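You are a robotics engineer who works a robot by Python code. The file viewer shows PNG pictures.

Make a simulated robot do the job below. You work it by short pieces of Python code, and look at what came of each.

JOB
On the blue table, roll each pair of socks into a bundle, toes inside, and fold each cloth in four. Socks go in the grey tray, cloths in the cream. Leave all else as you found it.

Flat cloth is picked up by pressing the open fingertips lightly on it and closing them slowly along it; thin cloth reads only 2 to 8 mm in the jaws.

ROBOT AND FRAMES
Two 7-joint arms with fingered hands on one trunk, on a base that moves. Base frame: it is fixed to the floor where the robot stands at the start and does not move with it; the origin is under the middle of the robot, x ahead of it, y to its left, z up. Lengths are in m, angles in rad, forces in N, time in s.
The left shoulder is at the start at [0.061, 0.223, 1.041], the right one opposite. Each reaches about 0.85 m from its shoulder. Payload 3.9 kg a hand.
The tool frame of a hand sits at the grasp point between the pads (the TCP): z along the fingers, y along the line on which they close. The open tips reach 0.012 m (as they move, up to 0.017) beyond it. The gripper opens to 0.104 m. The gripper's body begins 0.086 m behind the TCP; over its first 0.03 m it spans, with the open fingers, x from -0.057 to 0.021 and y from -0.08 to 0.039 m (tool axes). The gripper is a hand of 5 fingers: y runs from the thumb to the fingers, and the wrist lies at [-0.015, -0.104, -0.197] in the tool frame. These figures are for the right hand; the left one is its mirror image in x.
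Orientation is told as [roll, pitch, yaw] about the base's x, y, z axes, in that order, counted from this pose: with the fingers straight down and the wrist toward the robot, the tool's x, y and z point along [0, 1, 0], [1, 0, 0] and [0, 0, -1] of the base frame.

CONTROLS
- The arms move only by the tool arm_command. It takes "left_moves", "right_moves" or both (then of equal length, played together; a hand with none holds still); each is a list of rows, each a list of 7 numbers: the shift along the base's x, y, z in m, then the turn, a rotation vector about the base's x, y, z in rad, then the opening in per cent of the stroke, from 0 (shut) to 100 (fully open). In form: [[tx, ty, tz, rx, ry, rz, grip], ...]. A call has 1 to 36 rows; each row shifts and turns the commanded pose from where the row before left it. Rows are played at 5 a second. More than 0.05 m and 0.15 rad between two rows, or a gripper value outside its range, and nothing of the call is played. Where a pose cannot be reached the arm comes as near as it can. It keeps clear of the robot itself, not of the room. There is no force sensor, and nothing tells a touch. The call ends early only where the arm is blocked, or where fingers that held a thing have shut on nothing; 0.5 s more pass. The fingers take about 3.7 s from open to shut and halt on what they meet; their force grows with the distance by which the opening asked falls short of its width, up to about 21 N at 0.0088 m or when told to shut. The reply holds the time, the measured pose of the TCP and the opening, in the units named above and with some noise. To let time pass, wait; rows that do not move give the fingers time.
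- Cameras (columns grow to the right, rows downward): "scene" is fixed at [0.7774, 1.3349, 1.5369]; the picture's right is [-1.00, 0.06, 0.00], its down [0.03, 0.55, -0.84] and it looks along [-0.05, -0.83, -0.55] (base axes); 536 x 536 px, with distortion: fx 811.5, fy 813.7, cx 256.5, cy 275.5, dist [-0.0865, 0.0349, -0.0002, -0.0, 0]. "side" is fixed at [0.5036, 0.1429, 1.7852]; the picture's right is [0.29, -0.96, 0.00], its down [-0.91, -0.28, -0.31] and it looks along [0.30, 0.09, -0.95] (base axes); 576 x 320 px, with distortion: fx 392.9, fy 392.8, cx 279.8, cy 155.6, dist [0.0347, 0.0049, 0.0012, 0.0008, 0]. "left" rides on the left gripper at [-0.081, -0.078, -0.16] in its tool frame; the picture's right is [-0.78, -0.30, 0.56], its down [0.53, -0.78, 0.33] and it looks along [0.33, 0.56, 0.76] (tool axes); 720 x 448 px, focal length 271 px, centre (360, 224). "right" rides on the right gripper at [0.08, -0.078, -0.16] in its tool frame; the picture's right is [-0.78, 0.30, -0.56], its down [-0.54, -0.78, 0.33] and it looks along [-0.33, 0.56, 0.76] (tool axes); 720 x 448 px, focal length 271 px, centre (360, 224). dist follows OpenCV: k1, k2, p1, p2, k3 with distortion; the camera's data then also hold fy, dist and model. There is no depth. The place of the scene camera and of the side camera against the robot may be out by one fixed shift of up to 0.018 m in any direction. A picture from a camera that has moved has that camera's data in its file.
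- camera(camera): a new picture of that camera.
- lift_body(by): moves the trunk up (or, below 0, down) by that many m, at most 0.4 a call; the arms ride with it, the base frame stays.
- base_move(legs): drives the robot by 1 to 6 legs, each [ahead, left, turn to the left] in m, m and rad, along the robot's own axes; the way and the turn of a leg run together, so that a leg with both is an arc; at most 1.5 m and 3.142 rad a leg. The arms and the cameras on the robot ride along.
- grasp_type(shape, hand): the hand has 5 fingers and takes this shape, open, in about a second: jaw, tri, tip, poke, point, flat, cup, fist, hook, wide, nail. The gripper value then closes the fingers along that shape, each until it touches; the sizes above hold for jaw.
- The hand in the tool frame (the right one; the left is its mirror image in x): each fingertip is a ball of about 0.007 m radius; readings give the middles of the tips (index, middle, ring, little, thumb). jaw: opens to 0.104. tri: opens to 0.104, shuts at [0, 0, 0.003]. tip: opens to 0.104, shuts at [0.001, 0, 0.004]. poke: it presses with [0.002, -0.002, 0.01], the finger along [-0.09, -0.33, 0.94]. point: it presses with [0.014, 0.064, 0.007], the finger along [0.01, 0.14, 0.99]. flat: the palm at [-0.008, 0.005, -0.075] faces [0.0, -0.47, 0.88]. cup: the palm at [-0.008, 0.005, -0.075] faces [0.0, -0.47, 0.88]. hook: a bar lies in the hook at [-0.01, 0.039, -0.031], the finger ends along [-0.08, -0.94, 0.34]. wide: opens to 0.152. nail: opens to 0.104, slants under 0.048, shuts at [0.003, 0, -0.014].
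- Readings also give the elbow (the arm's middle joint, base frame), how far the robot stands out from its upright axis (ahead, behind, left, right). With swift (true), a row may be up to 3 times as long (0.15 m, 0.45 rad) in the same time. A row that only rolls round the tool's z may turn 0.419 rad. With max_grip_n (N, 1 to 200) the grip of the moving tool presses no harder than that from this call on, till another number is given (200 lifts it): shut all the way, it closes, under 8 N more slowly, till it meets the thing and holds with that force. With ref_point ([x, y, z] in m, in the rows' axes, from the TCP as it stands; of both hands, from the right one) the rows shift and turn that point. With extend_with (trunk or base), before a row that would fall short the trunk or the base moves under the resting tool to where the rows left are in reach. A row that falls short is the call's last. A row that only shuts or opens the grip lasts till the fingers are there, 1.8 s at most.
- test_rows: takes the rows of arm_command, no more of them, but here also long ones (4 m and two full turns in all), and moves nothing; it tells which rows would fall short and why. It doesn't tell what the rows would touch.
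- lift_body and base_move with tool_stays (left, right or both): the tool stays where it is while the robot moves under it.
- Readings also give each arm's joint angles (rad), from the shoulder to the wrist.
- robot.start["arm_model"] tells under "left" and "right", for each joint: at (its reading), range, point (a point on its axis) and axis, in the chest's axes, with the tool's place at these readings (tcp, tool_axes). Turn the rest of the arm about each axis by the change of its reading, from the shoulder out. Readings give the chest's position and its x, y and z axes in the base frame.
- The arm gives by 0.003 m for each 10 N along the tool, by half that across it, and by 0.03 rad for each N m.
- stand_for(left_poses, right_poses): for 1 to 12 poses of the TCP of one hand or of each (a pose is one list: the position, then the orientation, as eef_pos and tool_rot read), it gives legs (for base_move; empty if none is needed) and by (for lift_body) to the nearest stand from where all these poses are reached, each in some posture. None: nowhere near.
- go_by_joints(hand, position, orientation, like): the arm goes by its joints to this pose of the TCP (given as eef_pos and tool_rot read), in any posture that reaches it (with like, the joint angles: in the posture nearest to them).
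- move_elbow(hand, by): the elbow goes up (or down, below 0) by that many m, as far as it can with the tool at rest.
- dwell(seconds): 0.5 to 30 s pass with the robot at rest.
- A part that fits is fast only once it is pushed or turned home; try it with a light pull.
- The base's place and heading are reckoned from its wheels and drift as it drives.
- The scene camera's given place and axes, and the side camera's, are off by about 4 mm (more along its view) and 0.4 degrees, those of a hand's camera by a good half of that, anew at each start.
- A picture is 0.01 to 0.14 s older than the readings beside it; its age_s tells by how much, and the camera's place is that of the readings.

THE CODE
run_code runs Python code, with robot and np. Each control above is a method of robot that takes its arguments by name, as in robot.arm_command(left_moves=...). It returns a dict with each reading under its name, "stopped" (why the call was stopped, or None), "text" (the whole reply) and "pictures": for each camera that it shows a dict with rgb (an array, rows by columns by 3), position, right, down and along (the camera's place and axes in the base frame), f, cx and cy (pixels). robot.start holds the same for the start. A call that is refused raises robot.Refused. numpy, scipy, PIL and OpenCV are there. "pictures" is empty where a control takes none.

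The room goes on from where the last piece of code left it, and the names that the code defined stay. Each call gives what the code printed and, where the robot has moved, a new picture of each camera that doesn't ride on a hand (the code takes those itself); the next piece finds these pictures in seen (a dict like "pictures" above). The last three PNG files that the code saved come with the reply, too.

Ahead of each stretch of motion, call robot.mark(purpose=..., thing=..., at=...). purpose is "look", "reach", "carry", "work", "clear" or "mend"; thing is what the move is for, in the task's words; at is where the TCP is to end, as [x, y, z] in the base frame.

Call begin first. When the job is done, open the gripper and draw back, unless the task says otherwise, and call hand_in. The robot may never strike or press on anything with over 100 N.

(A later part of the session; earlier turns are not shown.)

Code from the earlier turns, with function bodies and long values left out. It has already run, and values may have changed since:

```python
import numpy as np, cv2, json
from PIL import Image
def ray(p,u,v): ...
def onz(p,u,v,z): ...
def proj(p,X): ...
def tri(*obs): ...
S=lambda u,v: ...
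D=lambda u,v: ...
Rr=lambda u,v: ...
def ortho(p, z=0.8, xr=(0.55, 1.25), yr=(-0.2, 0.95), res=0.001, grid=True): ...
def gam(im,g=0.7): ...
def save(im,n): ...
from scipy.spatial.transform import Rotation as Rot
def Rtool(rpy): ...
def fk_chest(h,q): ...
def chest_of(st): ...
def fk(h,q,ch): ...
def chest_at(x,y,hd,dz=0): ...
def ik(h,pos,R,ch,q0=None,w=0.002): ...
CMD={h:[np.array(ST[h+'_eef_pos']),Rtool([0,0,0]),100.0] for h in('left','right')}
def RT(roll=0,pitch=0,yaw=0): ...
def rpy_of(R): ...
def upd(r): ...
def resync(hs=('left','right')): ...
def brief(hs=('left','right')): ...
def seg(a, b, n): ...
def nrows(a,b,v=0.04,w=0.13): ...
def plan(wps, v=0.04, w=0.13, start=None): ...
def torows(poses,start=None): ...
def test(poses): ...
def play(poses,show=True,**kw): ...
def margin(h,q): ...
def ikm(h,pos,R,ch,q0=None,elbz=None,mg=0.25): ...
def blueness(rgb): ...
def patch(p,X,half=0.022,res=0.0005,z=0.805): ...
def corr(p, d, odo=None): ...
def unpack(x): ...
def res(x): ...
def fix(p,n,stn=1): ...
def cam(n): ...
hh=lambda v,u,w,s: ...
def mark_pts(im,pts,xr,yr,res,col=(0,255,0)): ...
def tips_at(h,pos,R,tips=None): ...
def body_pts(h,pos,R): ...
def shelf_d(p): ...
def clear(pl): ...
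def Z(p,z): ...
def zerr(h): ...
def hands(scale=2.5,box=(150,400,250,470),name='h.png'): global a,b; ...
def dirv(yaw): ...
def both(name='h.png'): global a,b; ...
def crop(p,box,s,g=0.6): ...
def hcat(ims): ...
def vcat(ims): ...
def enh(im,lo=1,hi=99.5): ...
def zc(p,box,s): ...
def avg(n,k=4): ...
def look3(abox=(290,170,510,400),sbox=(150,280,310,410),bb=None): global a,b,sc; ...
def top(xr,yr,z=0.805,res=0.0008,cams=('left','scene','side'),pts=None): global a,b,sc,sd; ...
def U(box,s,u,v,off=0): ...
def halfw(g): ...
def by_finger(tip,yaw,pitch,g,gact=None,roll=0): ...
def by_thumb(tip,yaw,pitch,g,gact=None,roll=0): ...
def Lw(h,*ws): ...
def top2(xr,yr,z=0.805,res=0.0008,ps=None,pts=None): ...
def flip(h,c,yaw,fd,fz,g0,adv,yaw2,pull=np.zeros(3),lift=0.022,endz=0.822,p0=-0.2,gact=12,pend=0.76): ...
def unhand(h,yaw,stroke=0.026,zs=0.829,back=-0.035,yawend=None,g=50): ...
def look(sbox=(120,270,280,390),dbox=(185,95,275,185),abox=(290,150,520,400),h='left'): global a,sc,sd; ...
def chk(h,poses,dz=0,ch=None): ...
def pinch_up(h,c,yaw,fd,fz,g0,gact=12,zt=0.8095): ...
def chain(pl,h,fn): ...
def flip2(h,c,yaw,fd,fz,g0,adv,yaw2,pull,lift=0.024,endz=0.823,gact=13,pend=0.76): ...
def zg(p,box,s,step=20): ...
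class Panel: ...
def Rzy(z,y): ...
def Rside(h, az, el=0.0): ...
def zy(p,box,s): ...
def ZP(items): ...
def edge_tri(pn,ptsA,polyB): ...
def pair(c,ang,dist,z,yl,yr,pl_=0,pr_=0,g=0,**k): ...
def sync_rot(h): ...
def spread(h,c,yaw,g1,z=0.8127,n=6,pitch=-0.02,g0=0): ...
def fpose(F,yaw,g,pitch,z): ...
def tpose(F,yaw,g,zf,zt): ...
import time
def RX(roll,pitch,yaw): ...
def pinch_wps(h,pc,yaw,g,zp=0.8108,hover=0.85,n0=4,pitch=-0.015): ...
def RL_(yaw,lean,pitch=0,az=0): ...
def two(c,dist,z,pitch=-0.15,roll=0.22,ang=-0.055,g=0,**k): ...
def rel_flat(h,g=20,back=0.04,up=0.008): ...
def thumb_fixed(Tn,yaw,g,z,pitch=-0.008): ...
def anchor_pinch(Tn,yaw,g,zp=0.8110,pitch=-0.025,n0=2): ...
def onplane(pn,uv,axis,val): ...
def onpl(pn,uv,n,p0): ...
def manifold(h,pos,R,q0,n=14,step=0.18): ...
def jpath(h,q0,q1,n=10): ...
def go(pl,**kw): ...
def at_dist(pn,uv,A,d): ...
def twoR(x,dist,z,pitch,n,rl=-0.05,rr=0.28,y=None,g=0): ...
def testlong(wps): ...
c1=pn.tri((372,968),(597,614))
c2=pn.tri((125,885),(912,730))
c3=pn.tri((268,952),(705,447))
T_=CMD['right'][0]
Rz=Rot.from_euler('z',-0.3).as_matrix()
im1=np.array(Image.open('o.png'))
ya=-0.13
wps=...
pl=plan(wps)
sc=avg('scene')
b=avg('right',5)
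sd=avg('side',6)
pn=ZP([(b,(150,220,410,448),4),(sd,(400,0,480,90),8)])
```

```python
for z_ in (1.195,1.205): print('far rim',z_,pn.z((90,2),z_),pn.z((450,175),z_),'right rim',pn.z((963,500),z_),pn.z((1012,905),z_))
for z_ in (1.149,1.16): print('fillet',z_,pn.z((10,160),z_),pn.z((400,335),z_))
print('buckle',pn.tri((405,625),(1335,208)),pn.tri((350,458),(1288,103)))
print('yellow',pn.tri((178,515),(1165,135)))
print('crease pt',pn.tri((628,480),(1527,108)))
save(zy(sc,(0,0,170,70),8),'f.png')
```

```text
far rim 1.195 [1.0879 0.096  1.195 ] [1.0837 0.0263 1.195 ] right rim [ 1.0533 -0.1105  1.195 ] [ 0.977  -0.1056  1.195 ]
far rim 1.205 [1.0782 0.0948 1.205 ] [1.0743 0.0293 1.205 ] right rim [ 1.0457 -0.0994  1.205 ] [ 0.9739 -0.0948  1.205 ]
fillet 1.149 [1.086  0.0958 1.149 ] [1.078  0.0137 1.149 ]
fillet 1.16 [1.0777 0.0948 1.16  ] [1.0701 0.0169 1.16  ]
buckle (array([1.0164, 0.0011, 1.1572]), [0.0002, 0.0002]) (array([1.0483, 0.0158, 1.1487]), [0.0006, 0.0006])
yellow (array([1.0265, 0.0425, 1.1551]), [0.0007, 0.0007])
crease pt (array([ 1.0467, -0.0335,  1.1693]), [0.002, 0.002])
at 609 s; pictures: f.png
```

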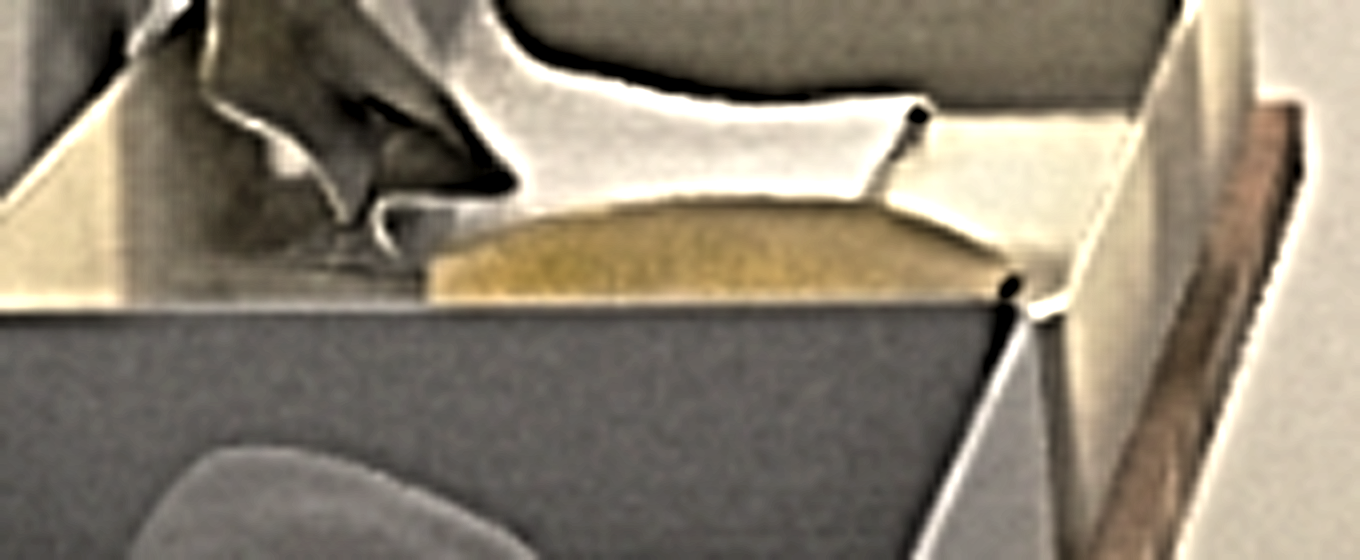

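```python
robot.mark(purpose='mend',thing='white cloth',at=[0.93,-0.014,1.325])
ya=-0.03
wps=Lw('right',(((1.025,-0.02,1.29),RT(0,-0.42,-0.1),0),2),(((0.985,-0.017,1.323),RT(0,-0.36,-0.05),0),3),(((0.935,-0.014,1.325),RT(0,-0.3,ya),0),4))
go(plan(wps)); time.sleep(1); sc=avg('scene'); sd=avg('side'); b=avg('right',3)
save(hcat([gam(b['rgb']),zc(sd,(380,0,540,130),4)]),'h.png'); save(zy(sc,(0,0,170,70),8),'f.png')
```

```text
r [0.9358, -0.013, 1.325] [0.003, -0.298, -0.031] w 0.0046 err mm [0.8 1.  0. ] er [ 0.003  0.002 -0.   ] q [2.222, 0.707, -1.96, 1.14, 1.616, -0.942, 0.452] elb [0.496, -0.105, 1.402]
t 611.1 stopped None chest [0.2642, 0.3287, 1.2498]
at 612 s; pictures: scene, side, h.png, f.png
```

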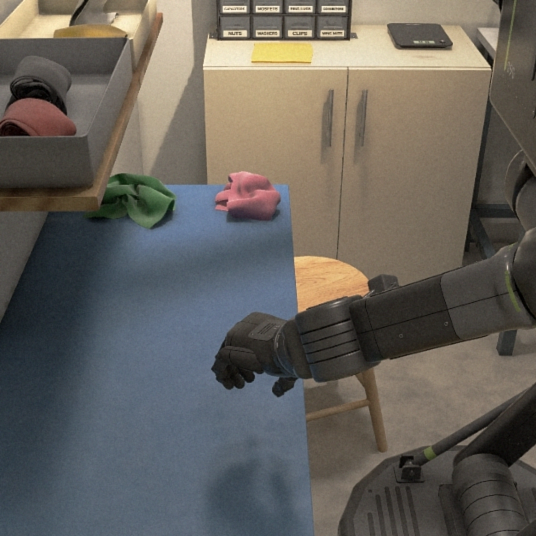

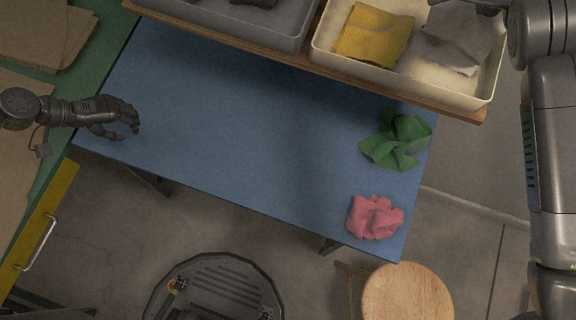

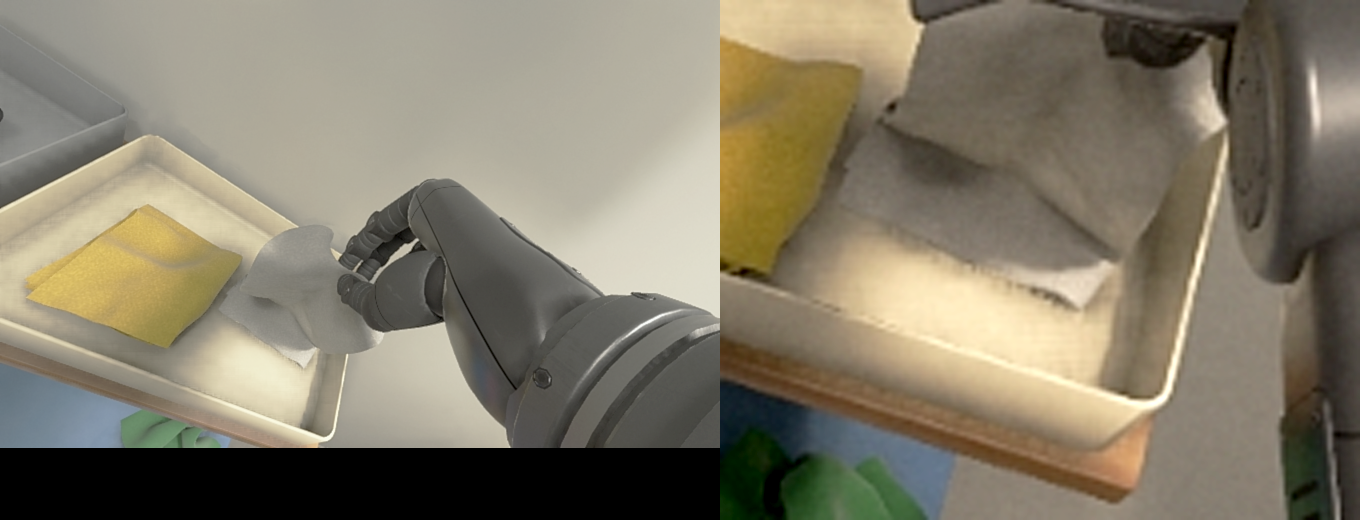

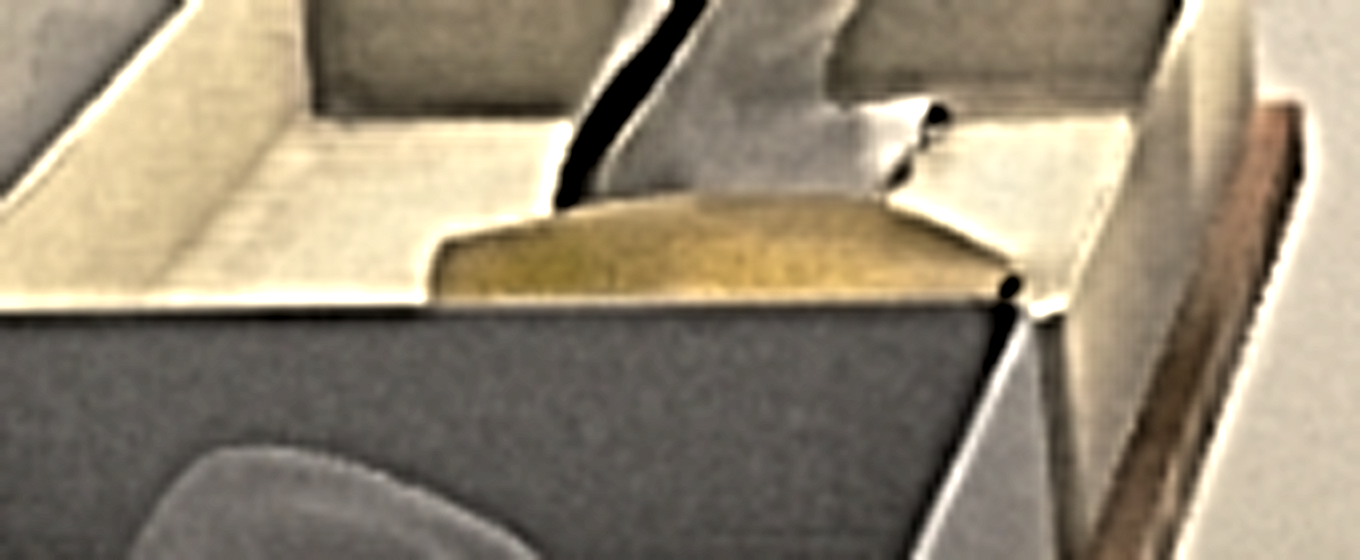

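```python
robot.mark(purpose='mend',thing='white cloth',at=[0.89,-0.012,1.345])
go(plan(Lw('right',(((0.925,-0.013,1.343),RT(0,-0.28,ya),0),2),(((0.895,-0.012,1.345),RT(0,-0.25,ya),0),3)))); time.sleep(1); sc=avg('scene'); sd=avg('side'); b=avg('right',3)
save(hcat([zy(b,(180,200,420,420),4),zy(sd,(390,0,520,120),7)]),'h.png'); save(zy(sc,(0,0,170,70),8),'f.png')
```

```text
r [0.8956, -0.0115, 1.3448] [0.002, -0.255, -0.031] w 0.0046 err mm [ 0.6  0.5 -0.2] er [ 0.002 -0.005 -0.001] q [2.32, 0.759, -1.977, 1.244, 1.642, -1.042, 0.478] elb [0.471, -0.117, 1.414]
t 613.2 stopped None chest [0.2641, 0.3287, 1.25]
at 614 s; pictures: scene, side, h.png, f.png
```

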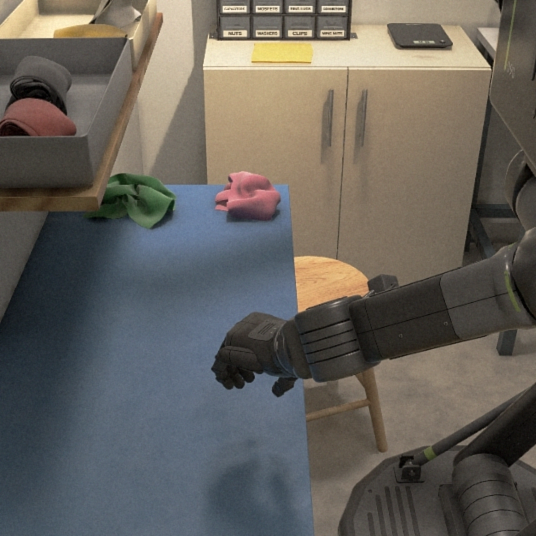

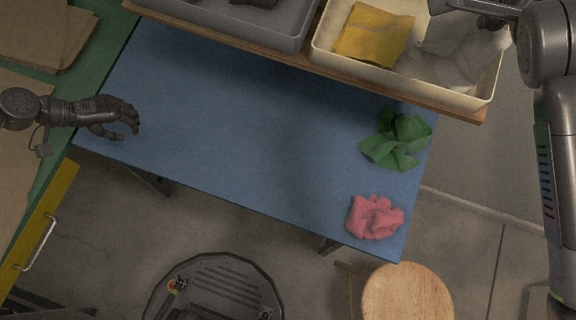

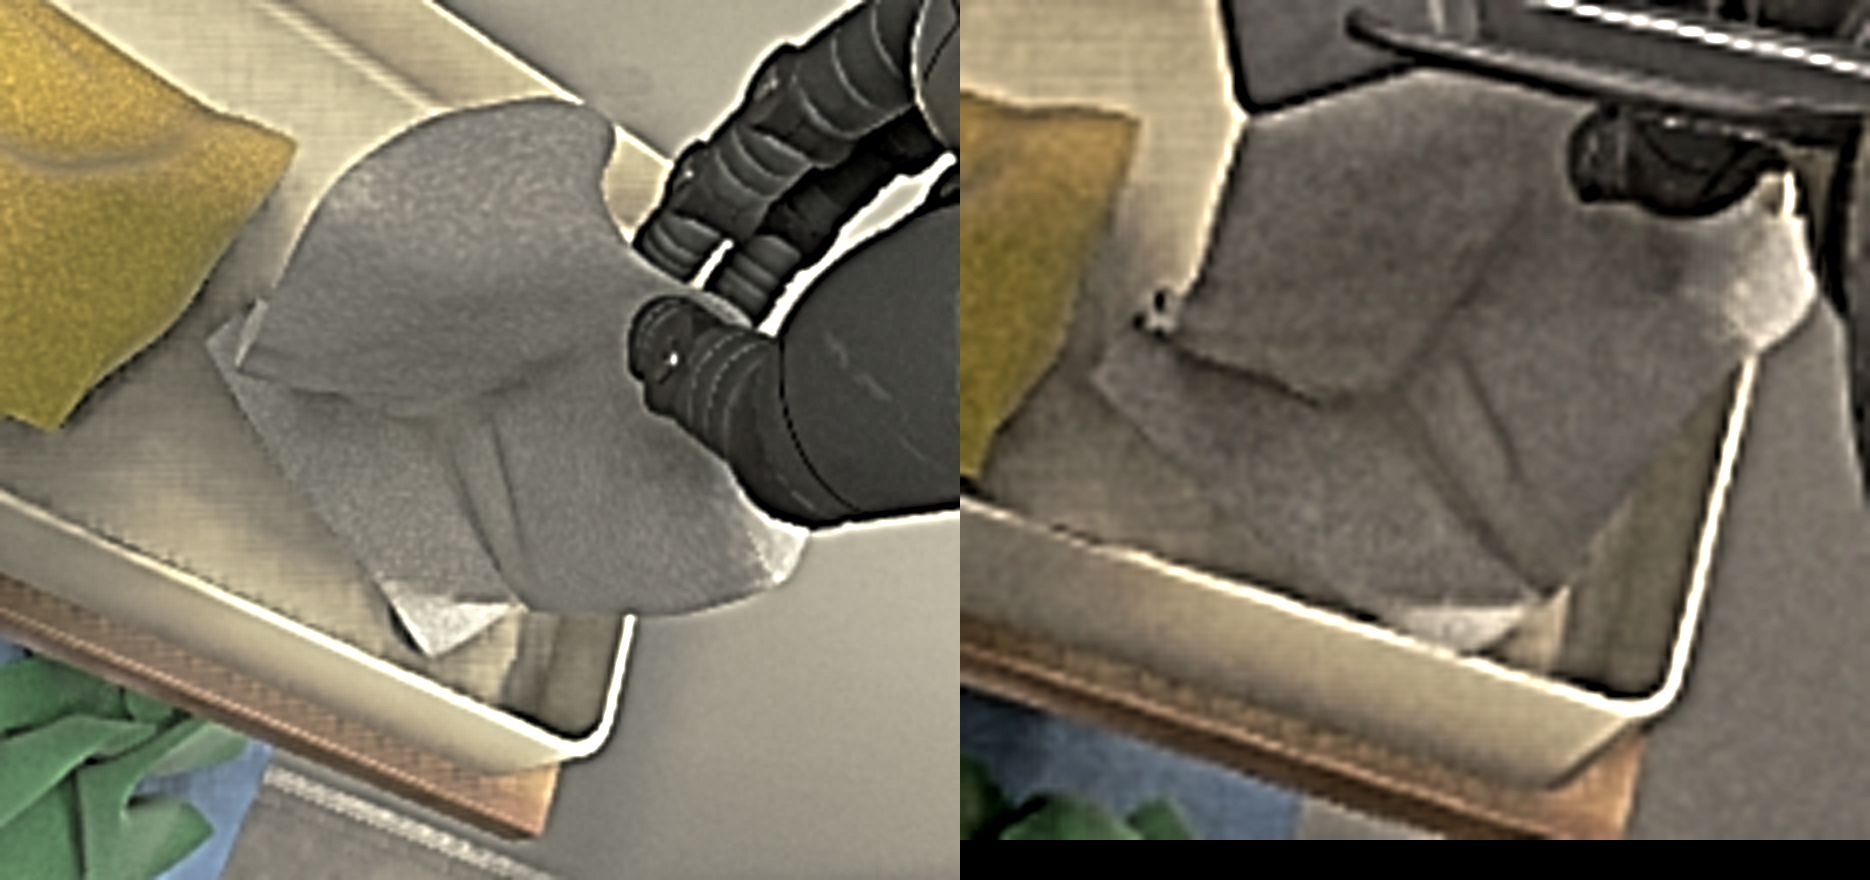

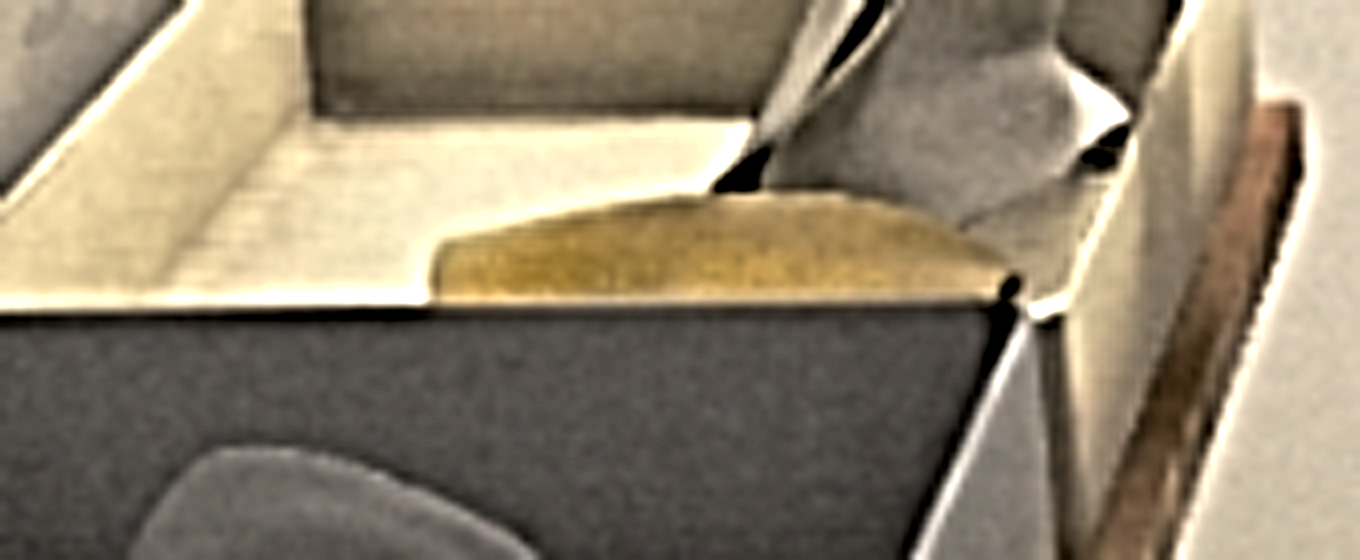

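```python
pn=Panel([(b,(180,200,420,420),4),(sd,(390,0,520,120),7)])
print(pn.tri((207,345),(1092,378)),pn.z((432,657),1.155))
robot.mark(purpose='mend',thing='white cloth',at=[0.885,-0.014,1.355])
go(plan(Lw('right',(((0.885,-0.014,1.356),RT(0,-0.25,0.25),0),3)))); time.sleep(1); sc=avg('scene'); sd=avg('side'); b=avg('right',3)
pn=ZP([(b,(180,200,420,420),4),(sd,(390,0,520,120),7)]); save(zy(sc,(0,0,170,70),8),'f.png')
```

```text
(array([0.9533, 0.0364, 1.1447]), [0.0006, 0.0006]) [ 0.8908 -0.0602  1.155 ]
r [0.8858, -0.0142, 1.3567] [0.003, -0.253, 0.25] w 0.0046 err mm [ 0.8 -0.2  0.7] er [ 0.004 -0.002  0.001] q [2.246, 0.805, -1.826, 1.136, 1.861, -1.08, 0.044] elb [0.473, -0.128, 1.397]
t 615.1 stopped None chest [0.2642, 0.3286, 1.25]
at 616 s; pictures: scene, side, h.png, f.png
```

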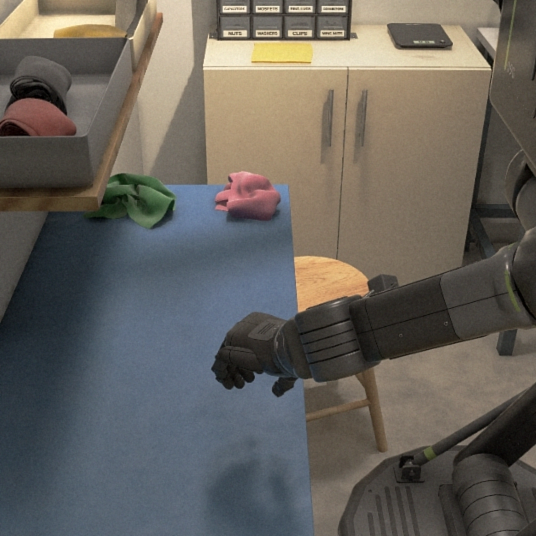

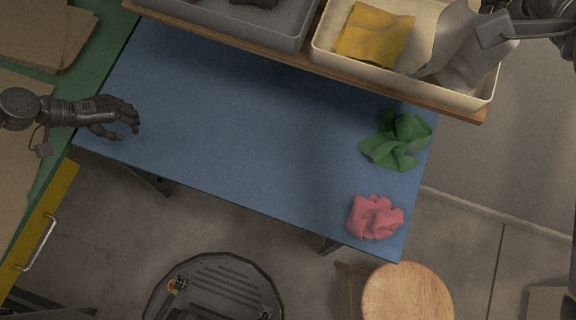

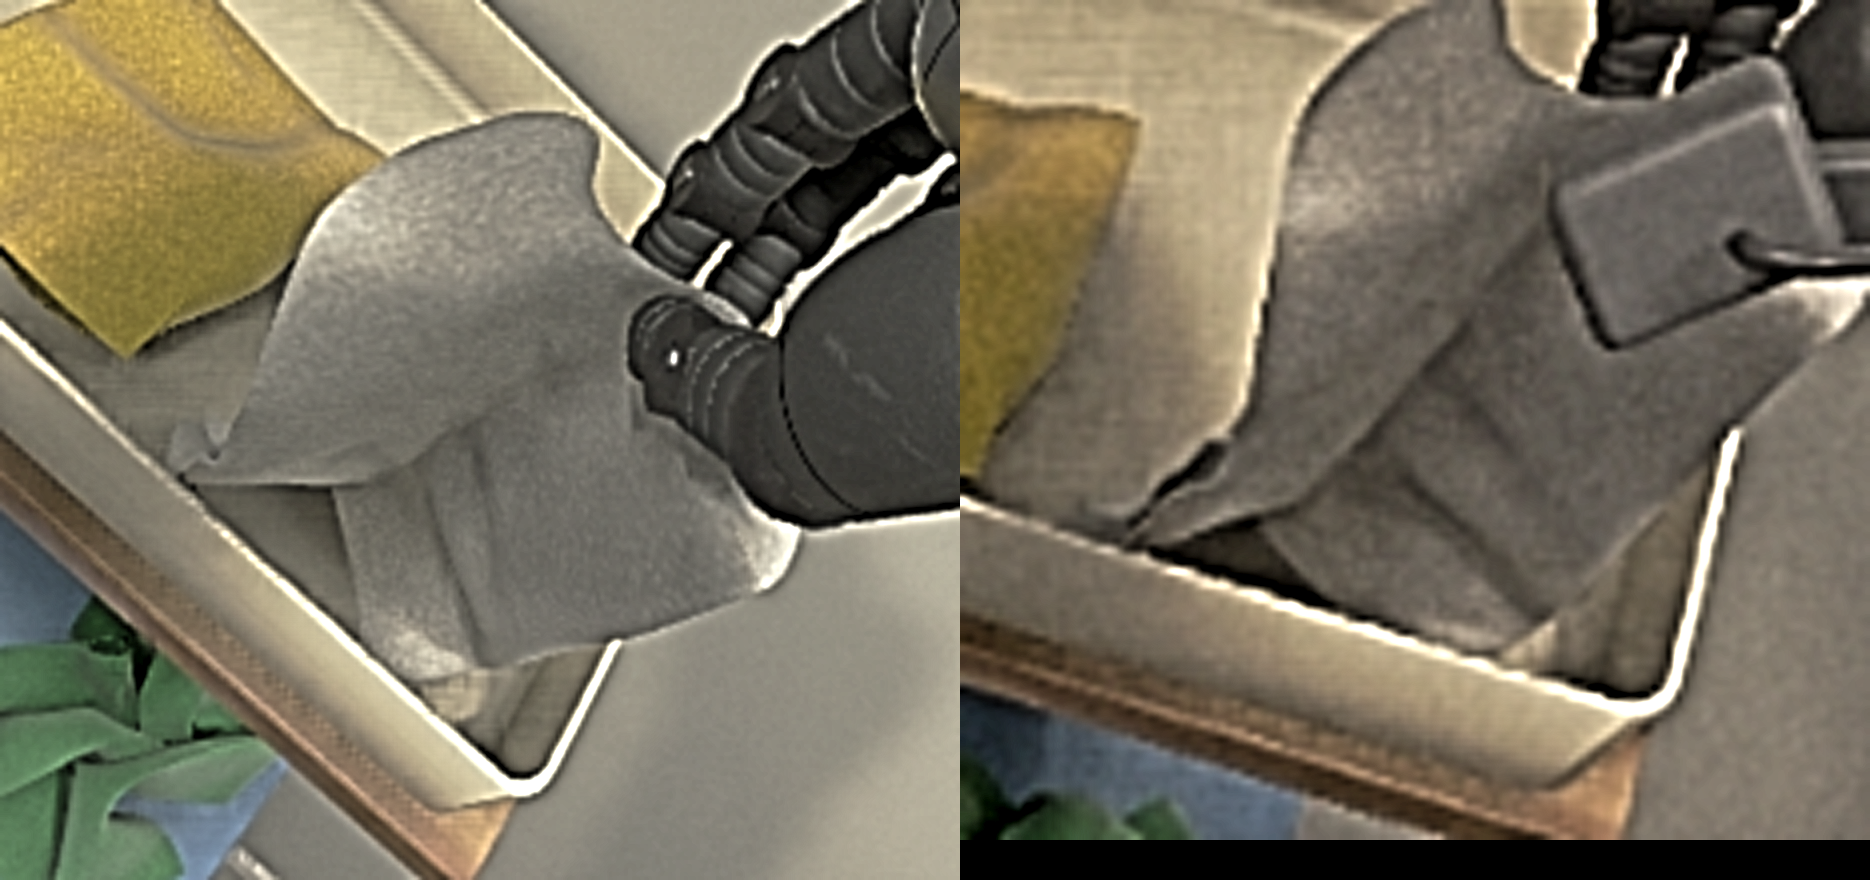

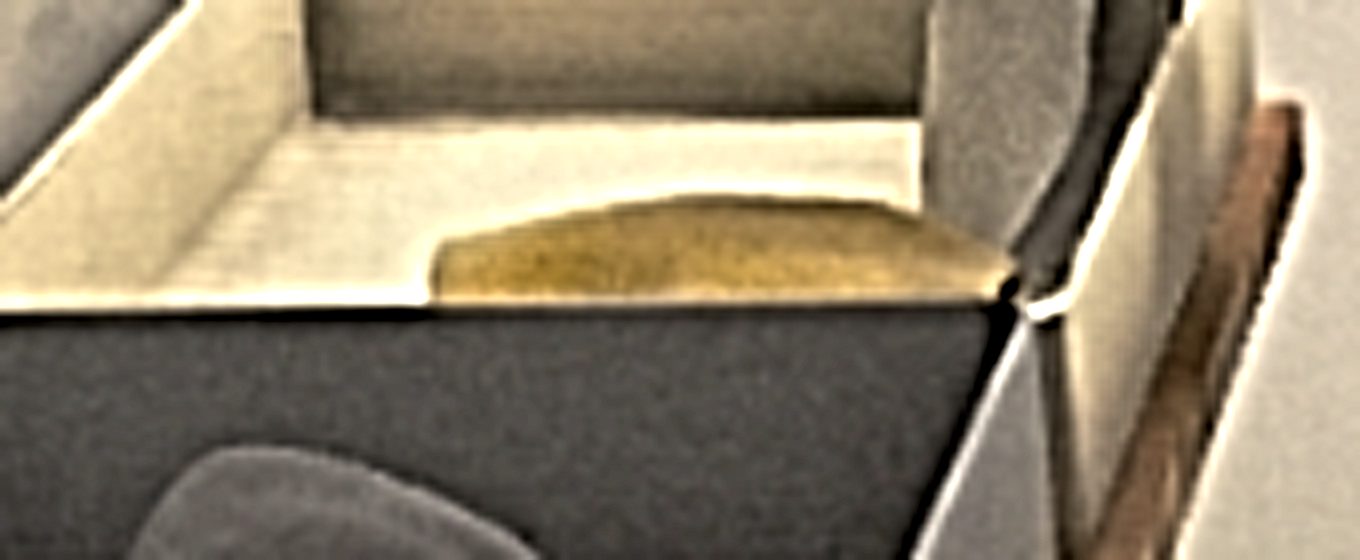

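```python
robot.mark(purpose='work',thing='white cloth',at=[1.0,-0.018,1.295])
go(plan(Lw('right',(((0.93,-0.014,1.35),RT(0,-0.3,0.1),0),3),(((0.972,-0.016,1.325),RT(0,-0.35,0.0),0),3),(((1.0,-0.017,1.298),RT(0,-0.4,-0.03),0),2)))); time.sleep(1); sc=avg('scene'); sd=avg('side'); b=avg('right',3)
pn=ZP([(b,(160,220,420,448),4),(sd,(390,0,520,120),6)]); save(zy(sc,(0,0,170,70),8),'f.png')
```

```text
r [1.0009, -0.0161, 1.2981] [0.0, -0.4, -0.028] w 0.0046 err mm [0.9 0.9 0.1] er [-0.     0.     0.002] q [2.094, 0.6, -1.99, 0.935, 1.637, -0.733, 0.389] elb [0.532, -0.078, 1.383]
t 617.8 stopped None chest [0.2653, 0.3289, 1.25]
at 619 s; pictures: scene, side, h.png, f.png
```

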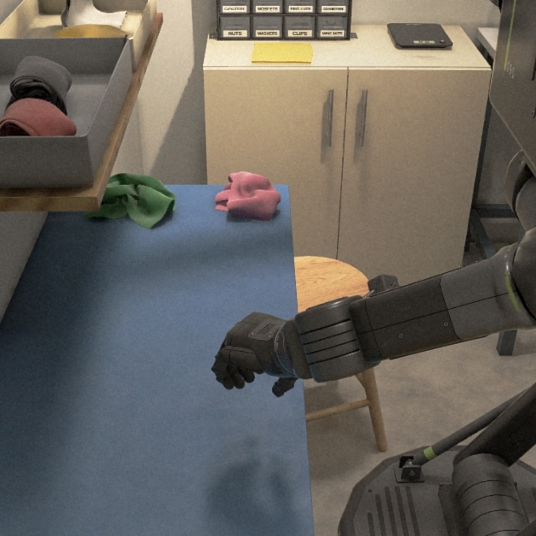

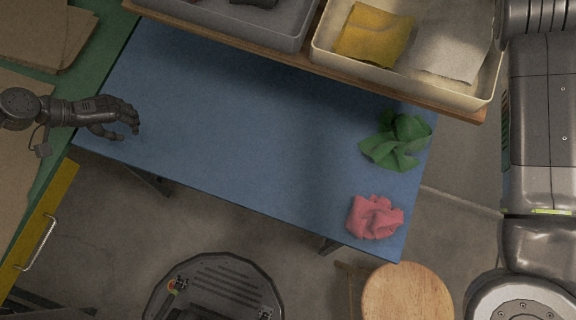

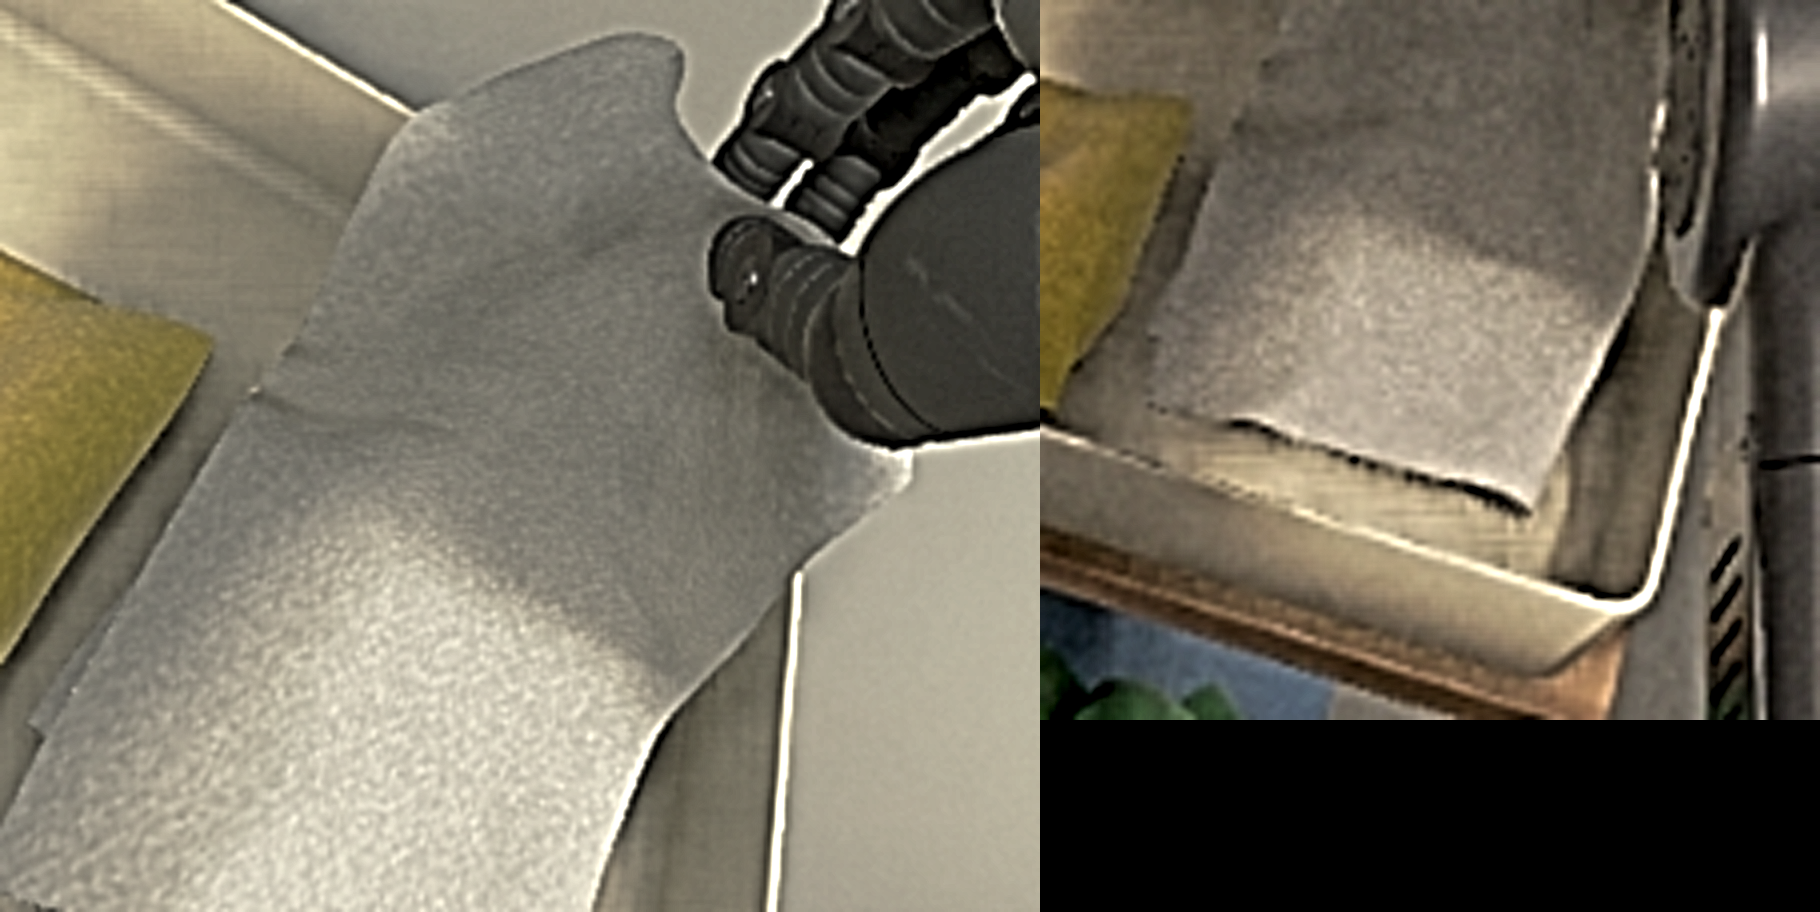

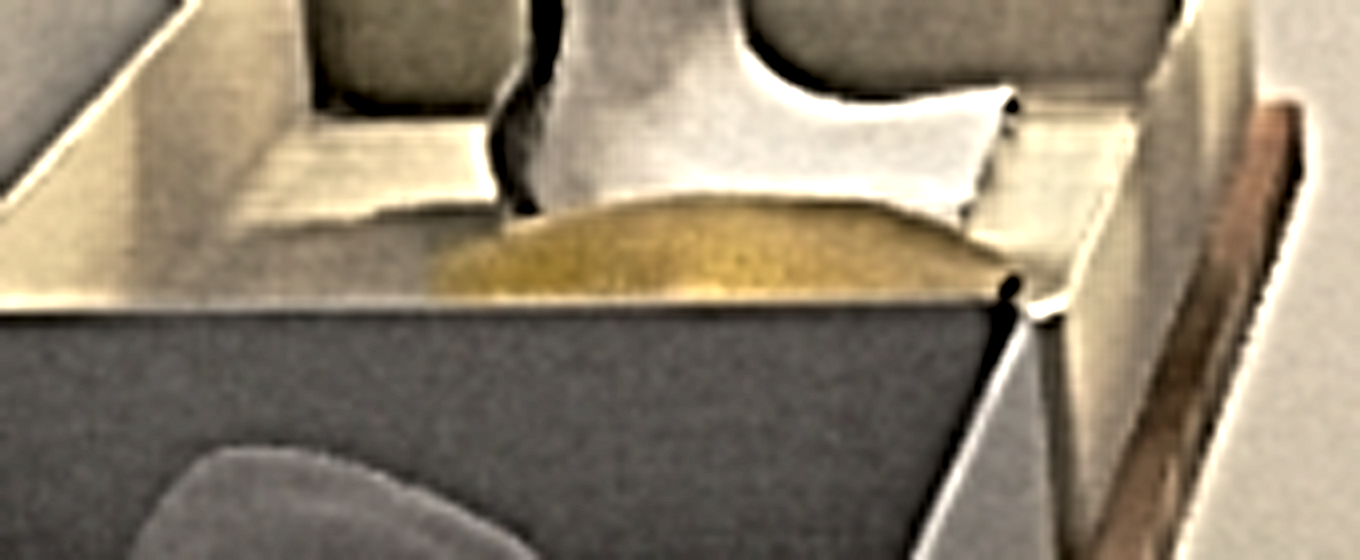

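```python
print(pn.z((1150,408),1.150),pn.z((1532,510),1.155),pn.z((1350,457),1.152),pn.z((5,890),1.150),pn.z((28,722),1.149))
robot.mark(purpose='work',thing='white cloth',at=[1.062,-0.021,1.243])
go(plan(Lw('right',(((1.035,-0.019,1.272),RT(0,-0.43,-0.04),0),2),(((1.063,-0.021,1.243),RT(0,-0.46,-0.05),0),3)))); time.sleep(0.5); sc=avg('scene'); sd=avg('side'); b=avg('right',3)
pn=ZP([(b,(160,220,420,448),4),(sd,(390,0,520,120),6)]); save(zy(sc,(0,0,170,70),8),'f.png')
```

```text
[0.9208 0.0317 1.15  ] [ 0.916  -0.0793  1.155 ] [ 0.9202 -0.0272  1.152 ] [0.9242 0.029  1.15  ] [0.9478 0.0388 1.149 ]
r [1.0602, -0.0207, 1.248] [-0.002, -0.475, -0.049] w 0.0038 err mm [-2.8  0.3  5. ] er [-0.003 -0.015  0.   ] q [1.874, 0.442, -1.899, 0.597, 1.667, -0.581, 0.239] elb [0.578, -0.033, 1.334]
t 620.2 stopped None chest [0.261, 0.3297, 1.2499]
at 620 s; pictures: scene, side, h.png, f.png
```

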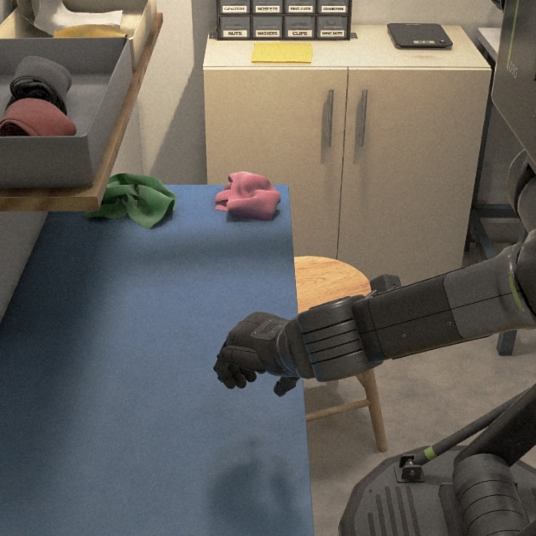

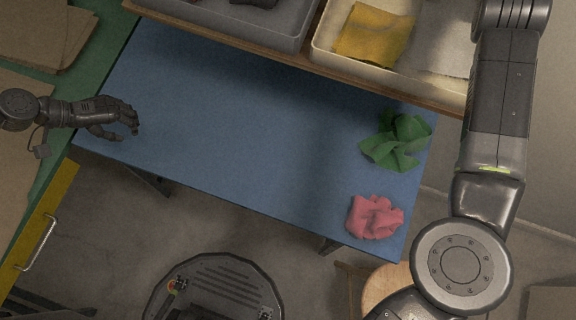

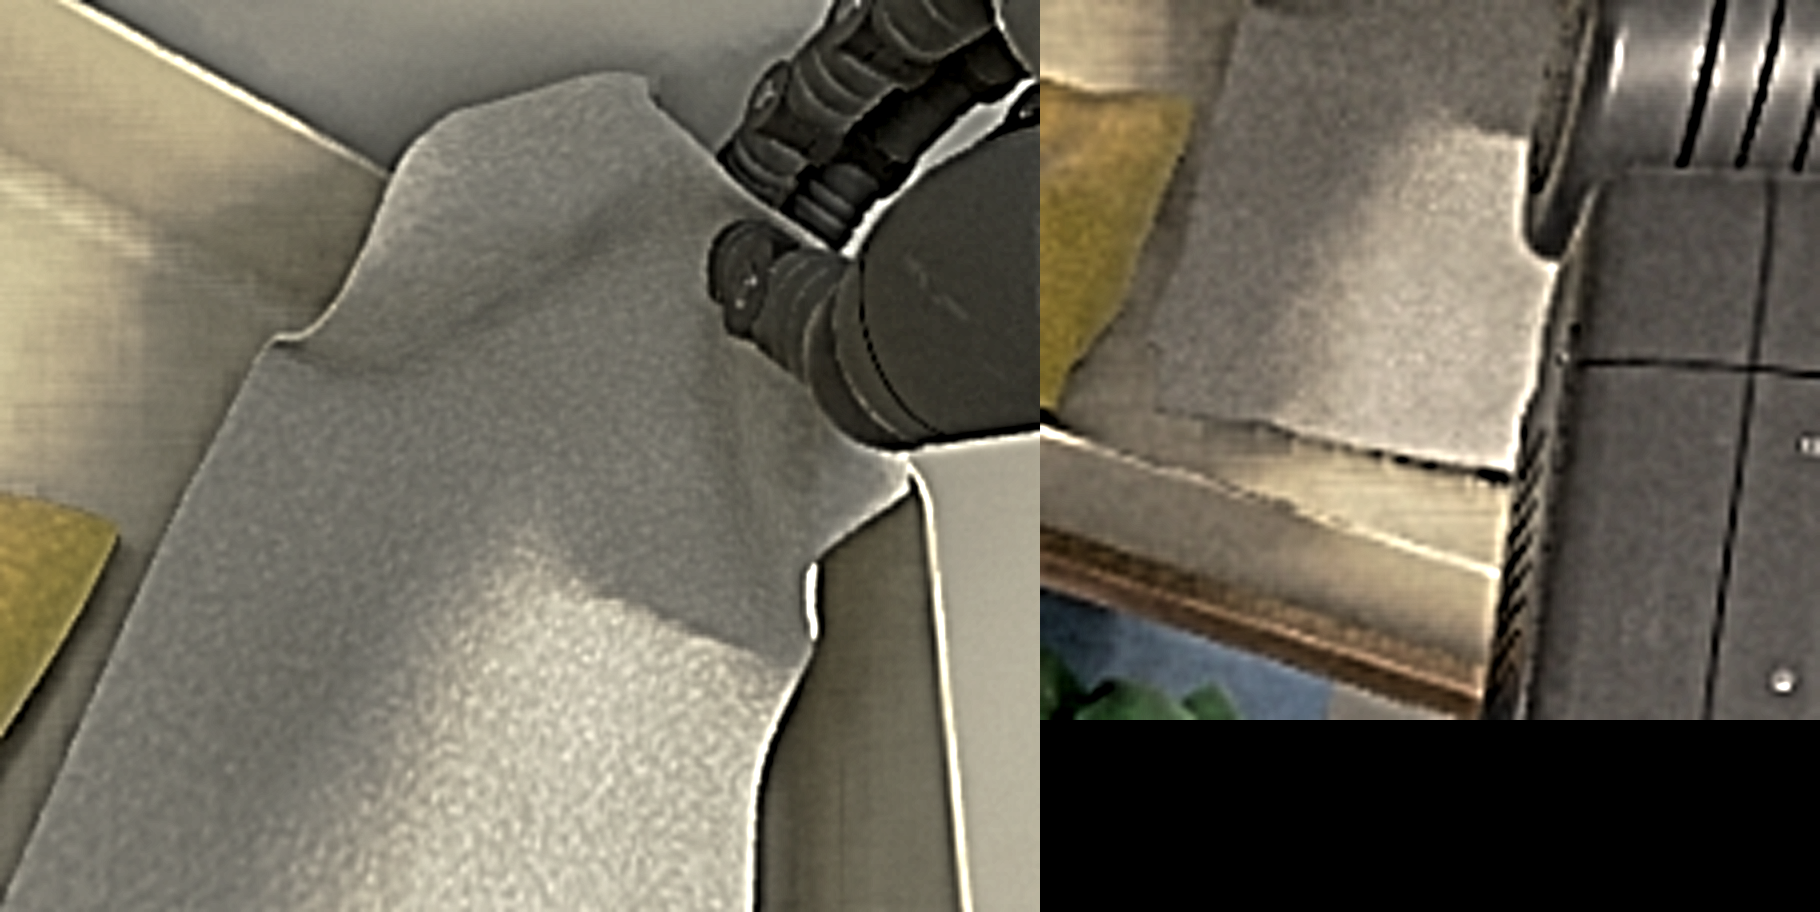

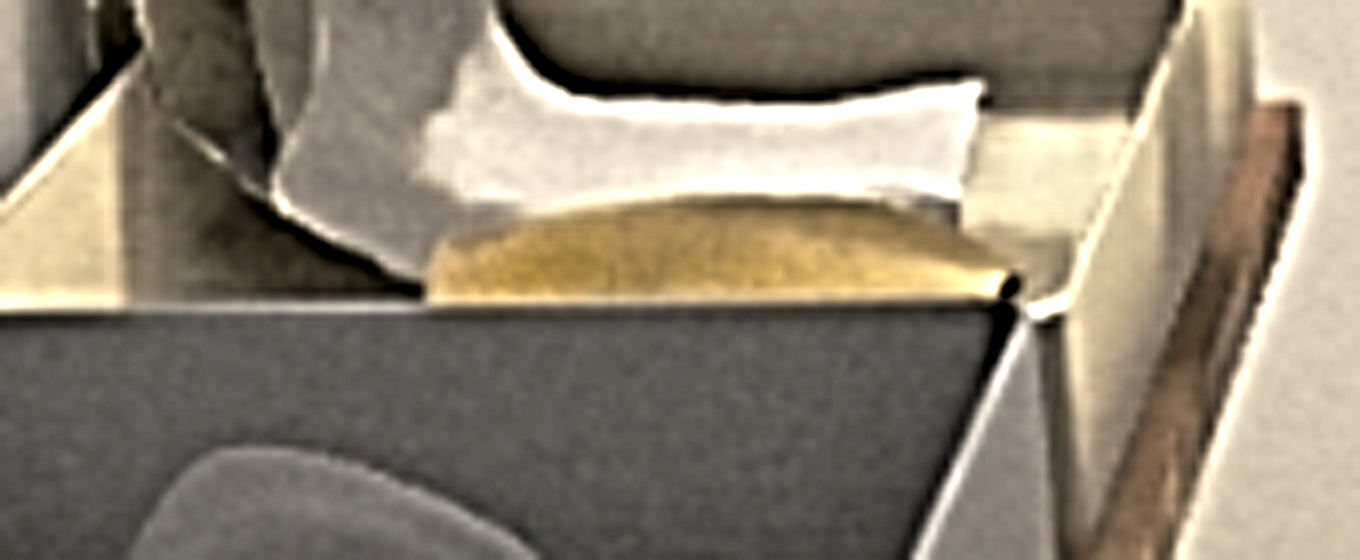

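```python
robot.mark(purpose='work',thing='white cloth',at=[0.957,-0.02,1.172])
ya=-0.03
go(plan(Lw('right',(((1.035,-0.021,1.243),RT(0,-0.42,ya),0),2),(((0.997,-0.021,1.234),RT(0,-0.4,ya),0),2),(((0.968,-0.021,1.208),RT(0,-0.38,ya),0),2),(((0.957,-0.021,1.182),RT(0,-0.38,ya),0),2)))); time.sleep(0.5); sc=avg('scene'); sd=avg('side'); b=avg('right',3)
pn=ZP([(b,(160,180,420,448),4),(sd,(390,0,520,120),6)]); save(zy(sc,(0,0,170,70),8),'f.png')
```

```text
r [0.9578, -0.0206, 1.1817] [0.002, -0.384, -0.031] w 0.0043 err mm [ 0.8  0.4 -0.3] er [ 0.002 -0.004 -0.   ] q [2.079, 0.791, -2.162, 1.354, 1.258, -0.567, 0.845] elb [0.499, -0.128, 1.357]
t 623.0 stopped None chest [0.2645, 0.3287, 1.2493]
at 623 s; pictures: scene, side, h.png, f.png
```

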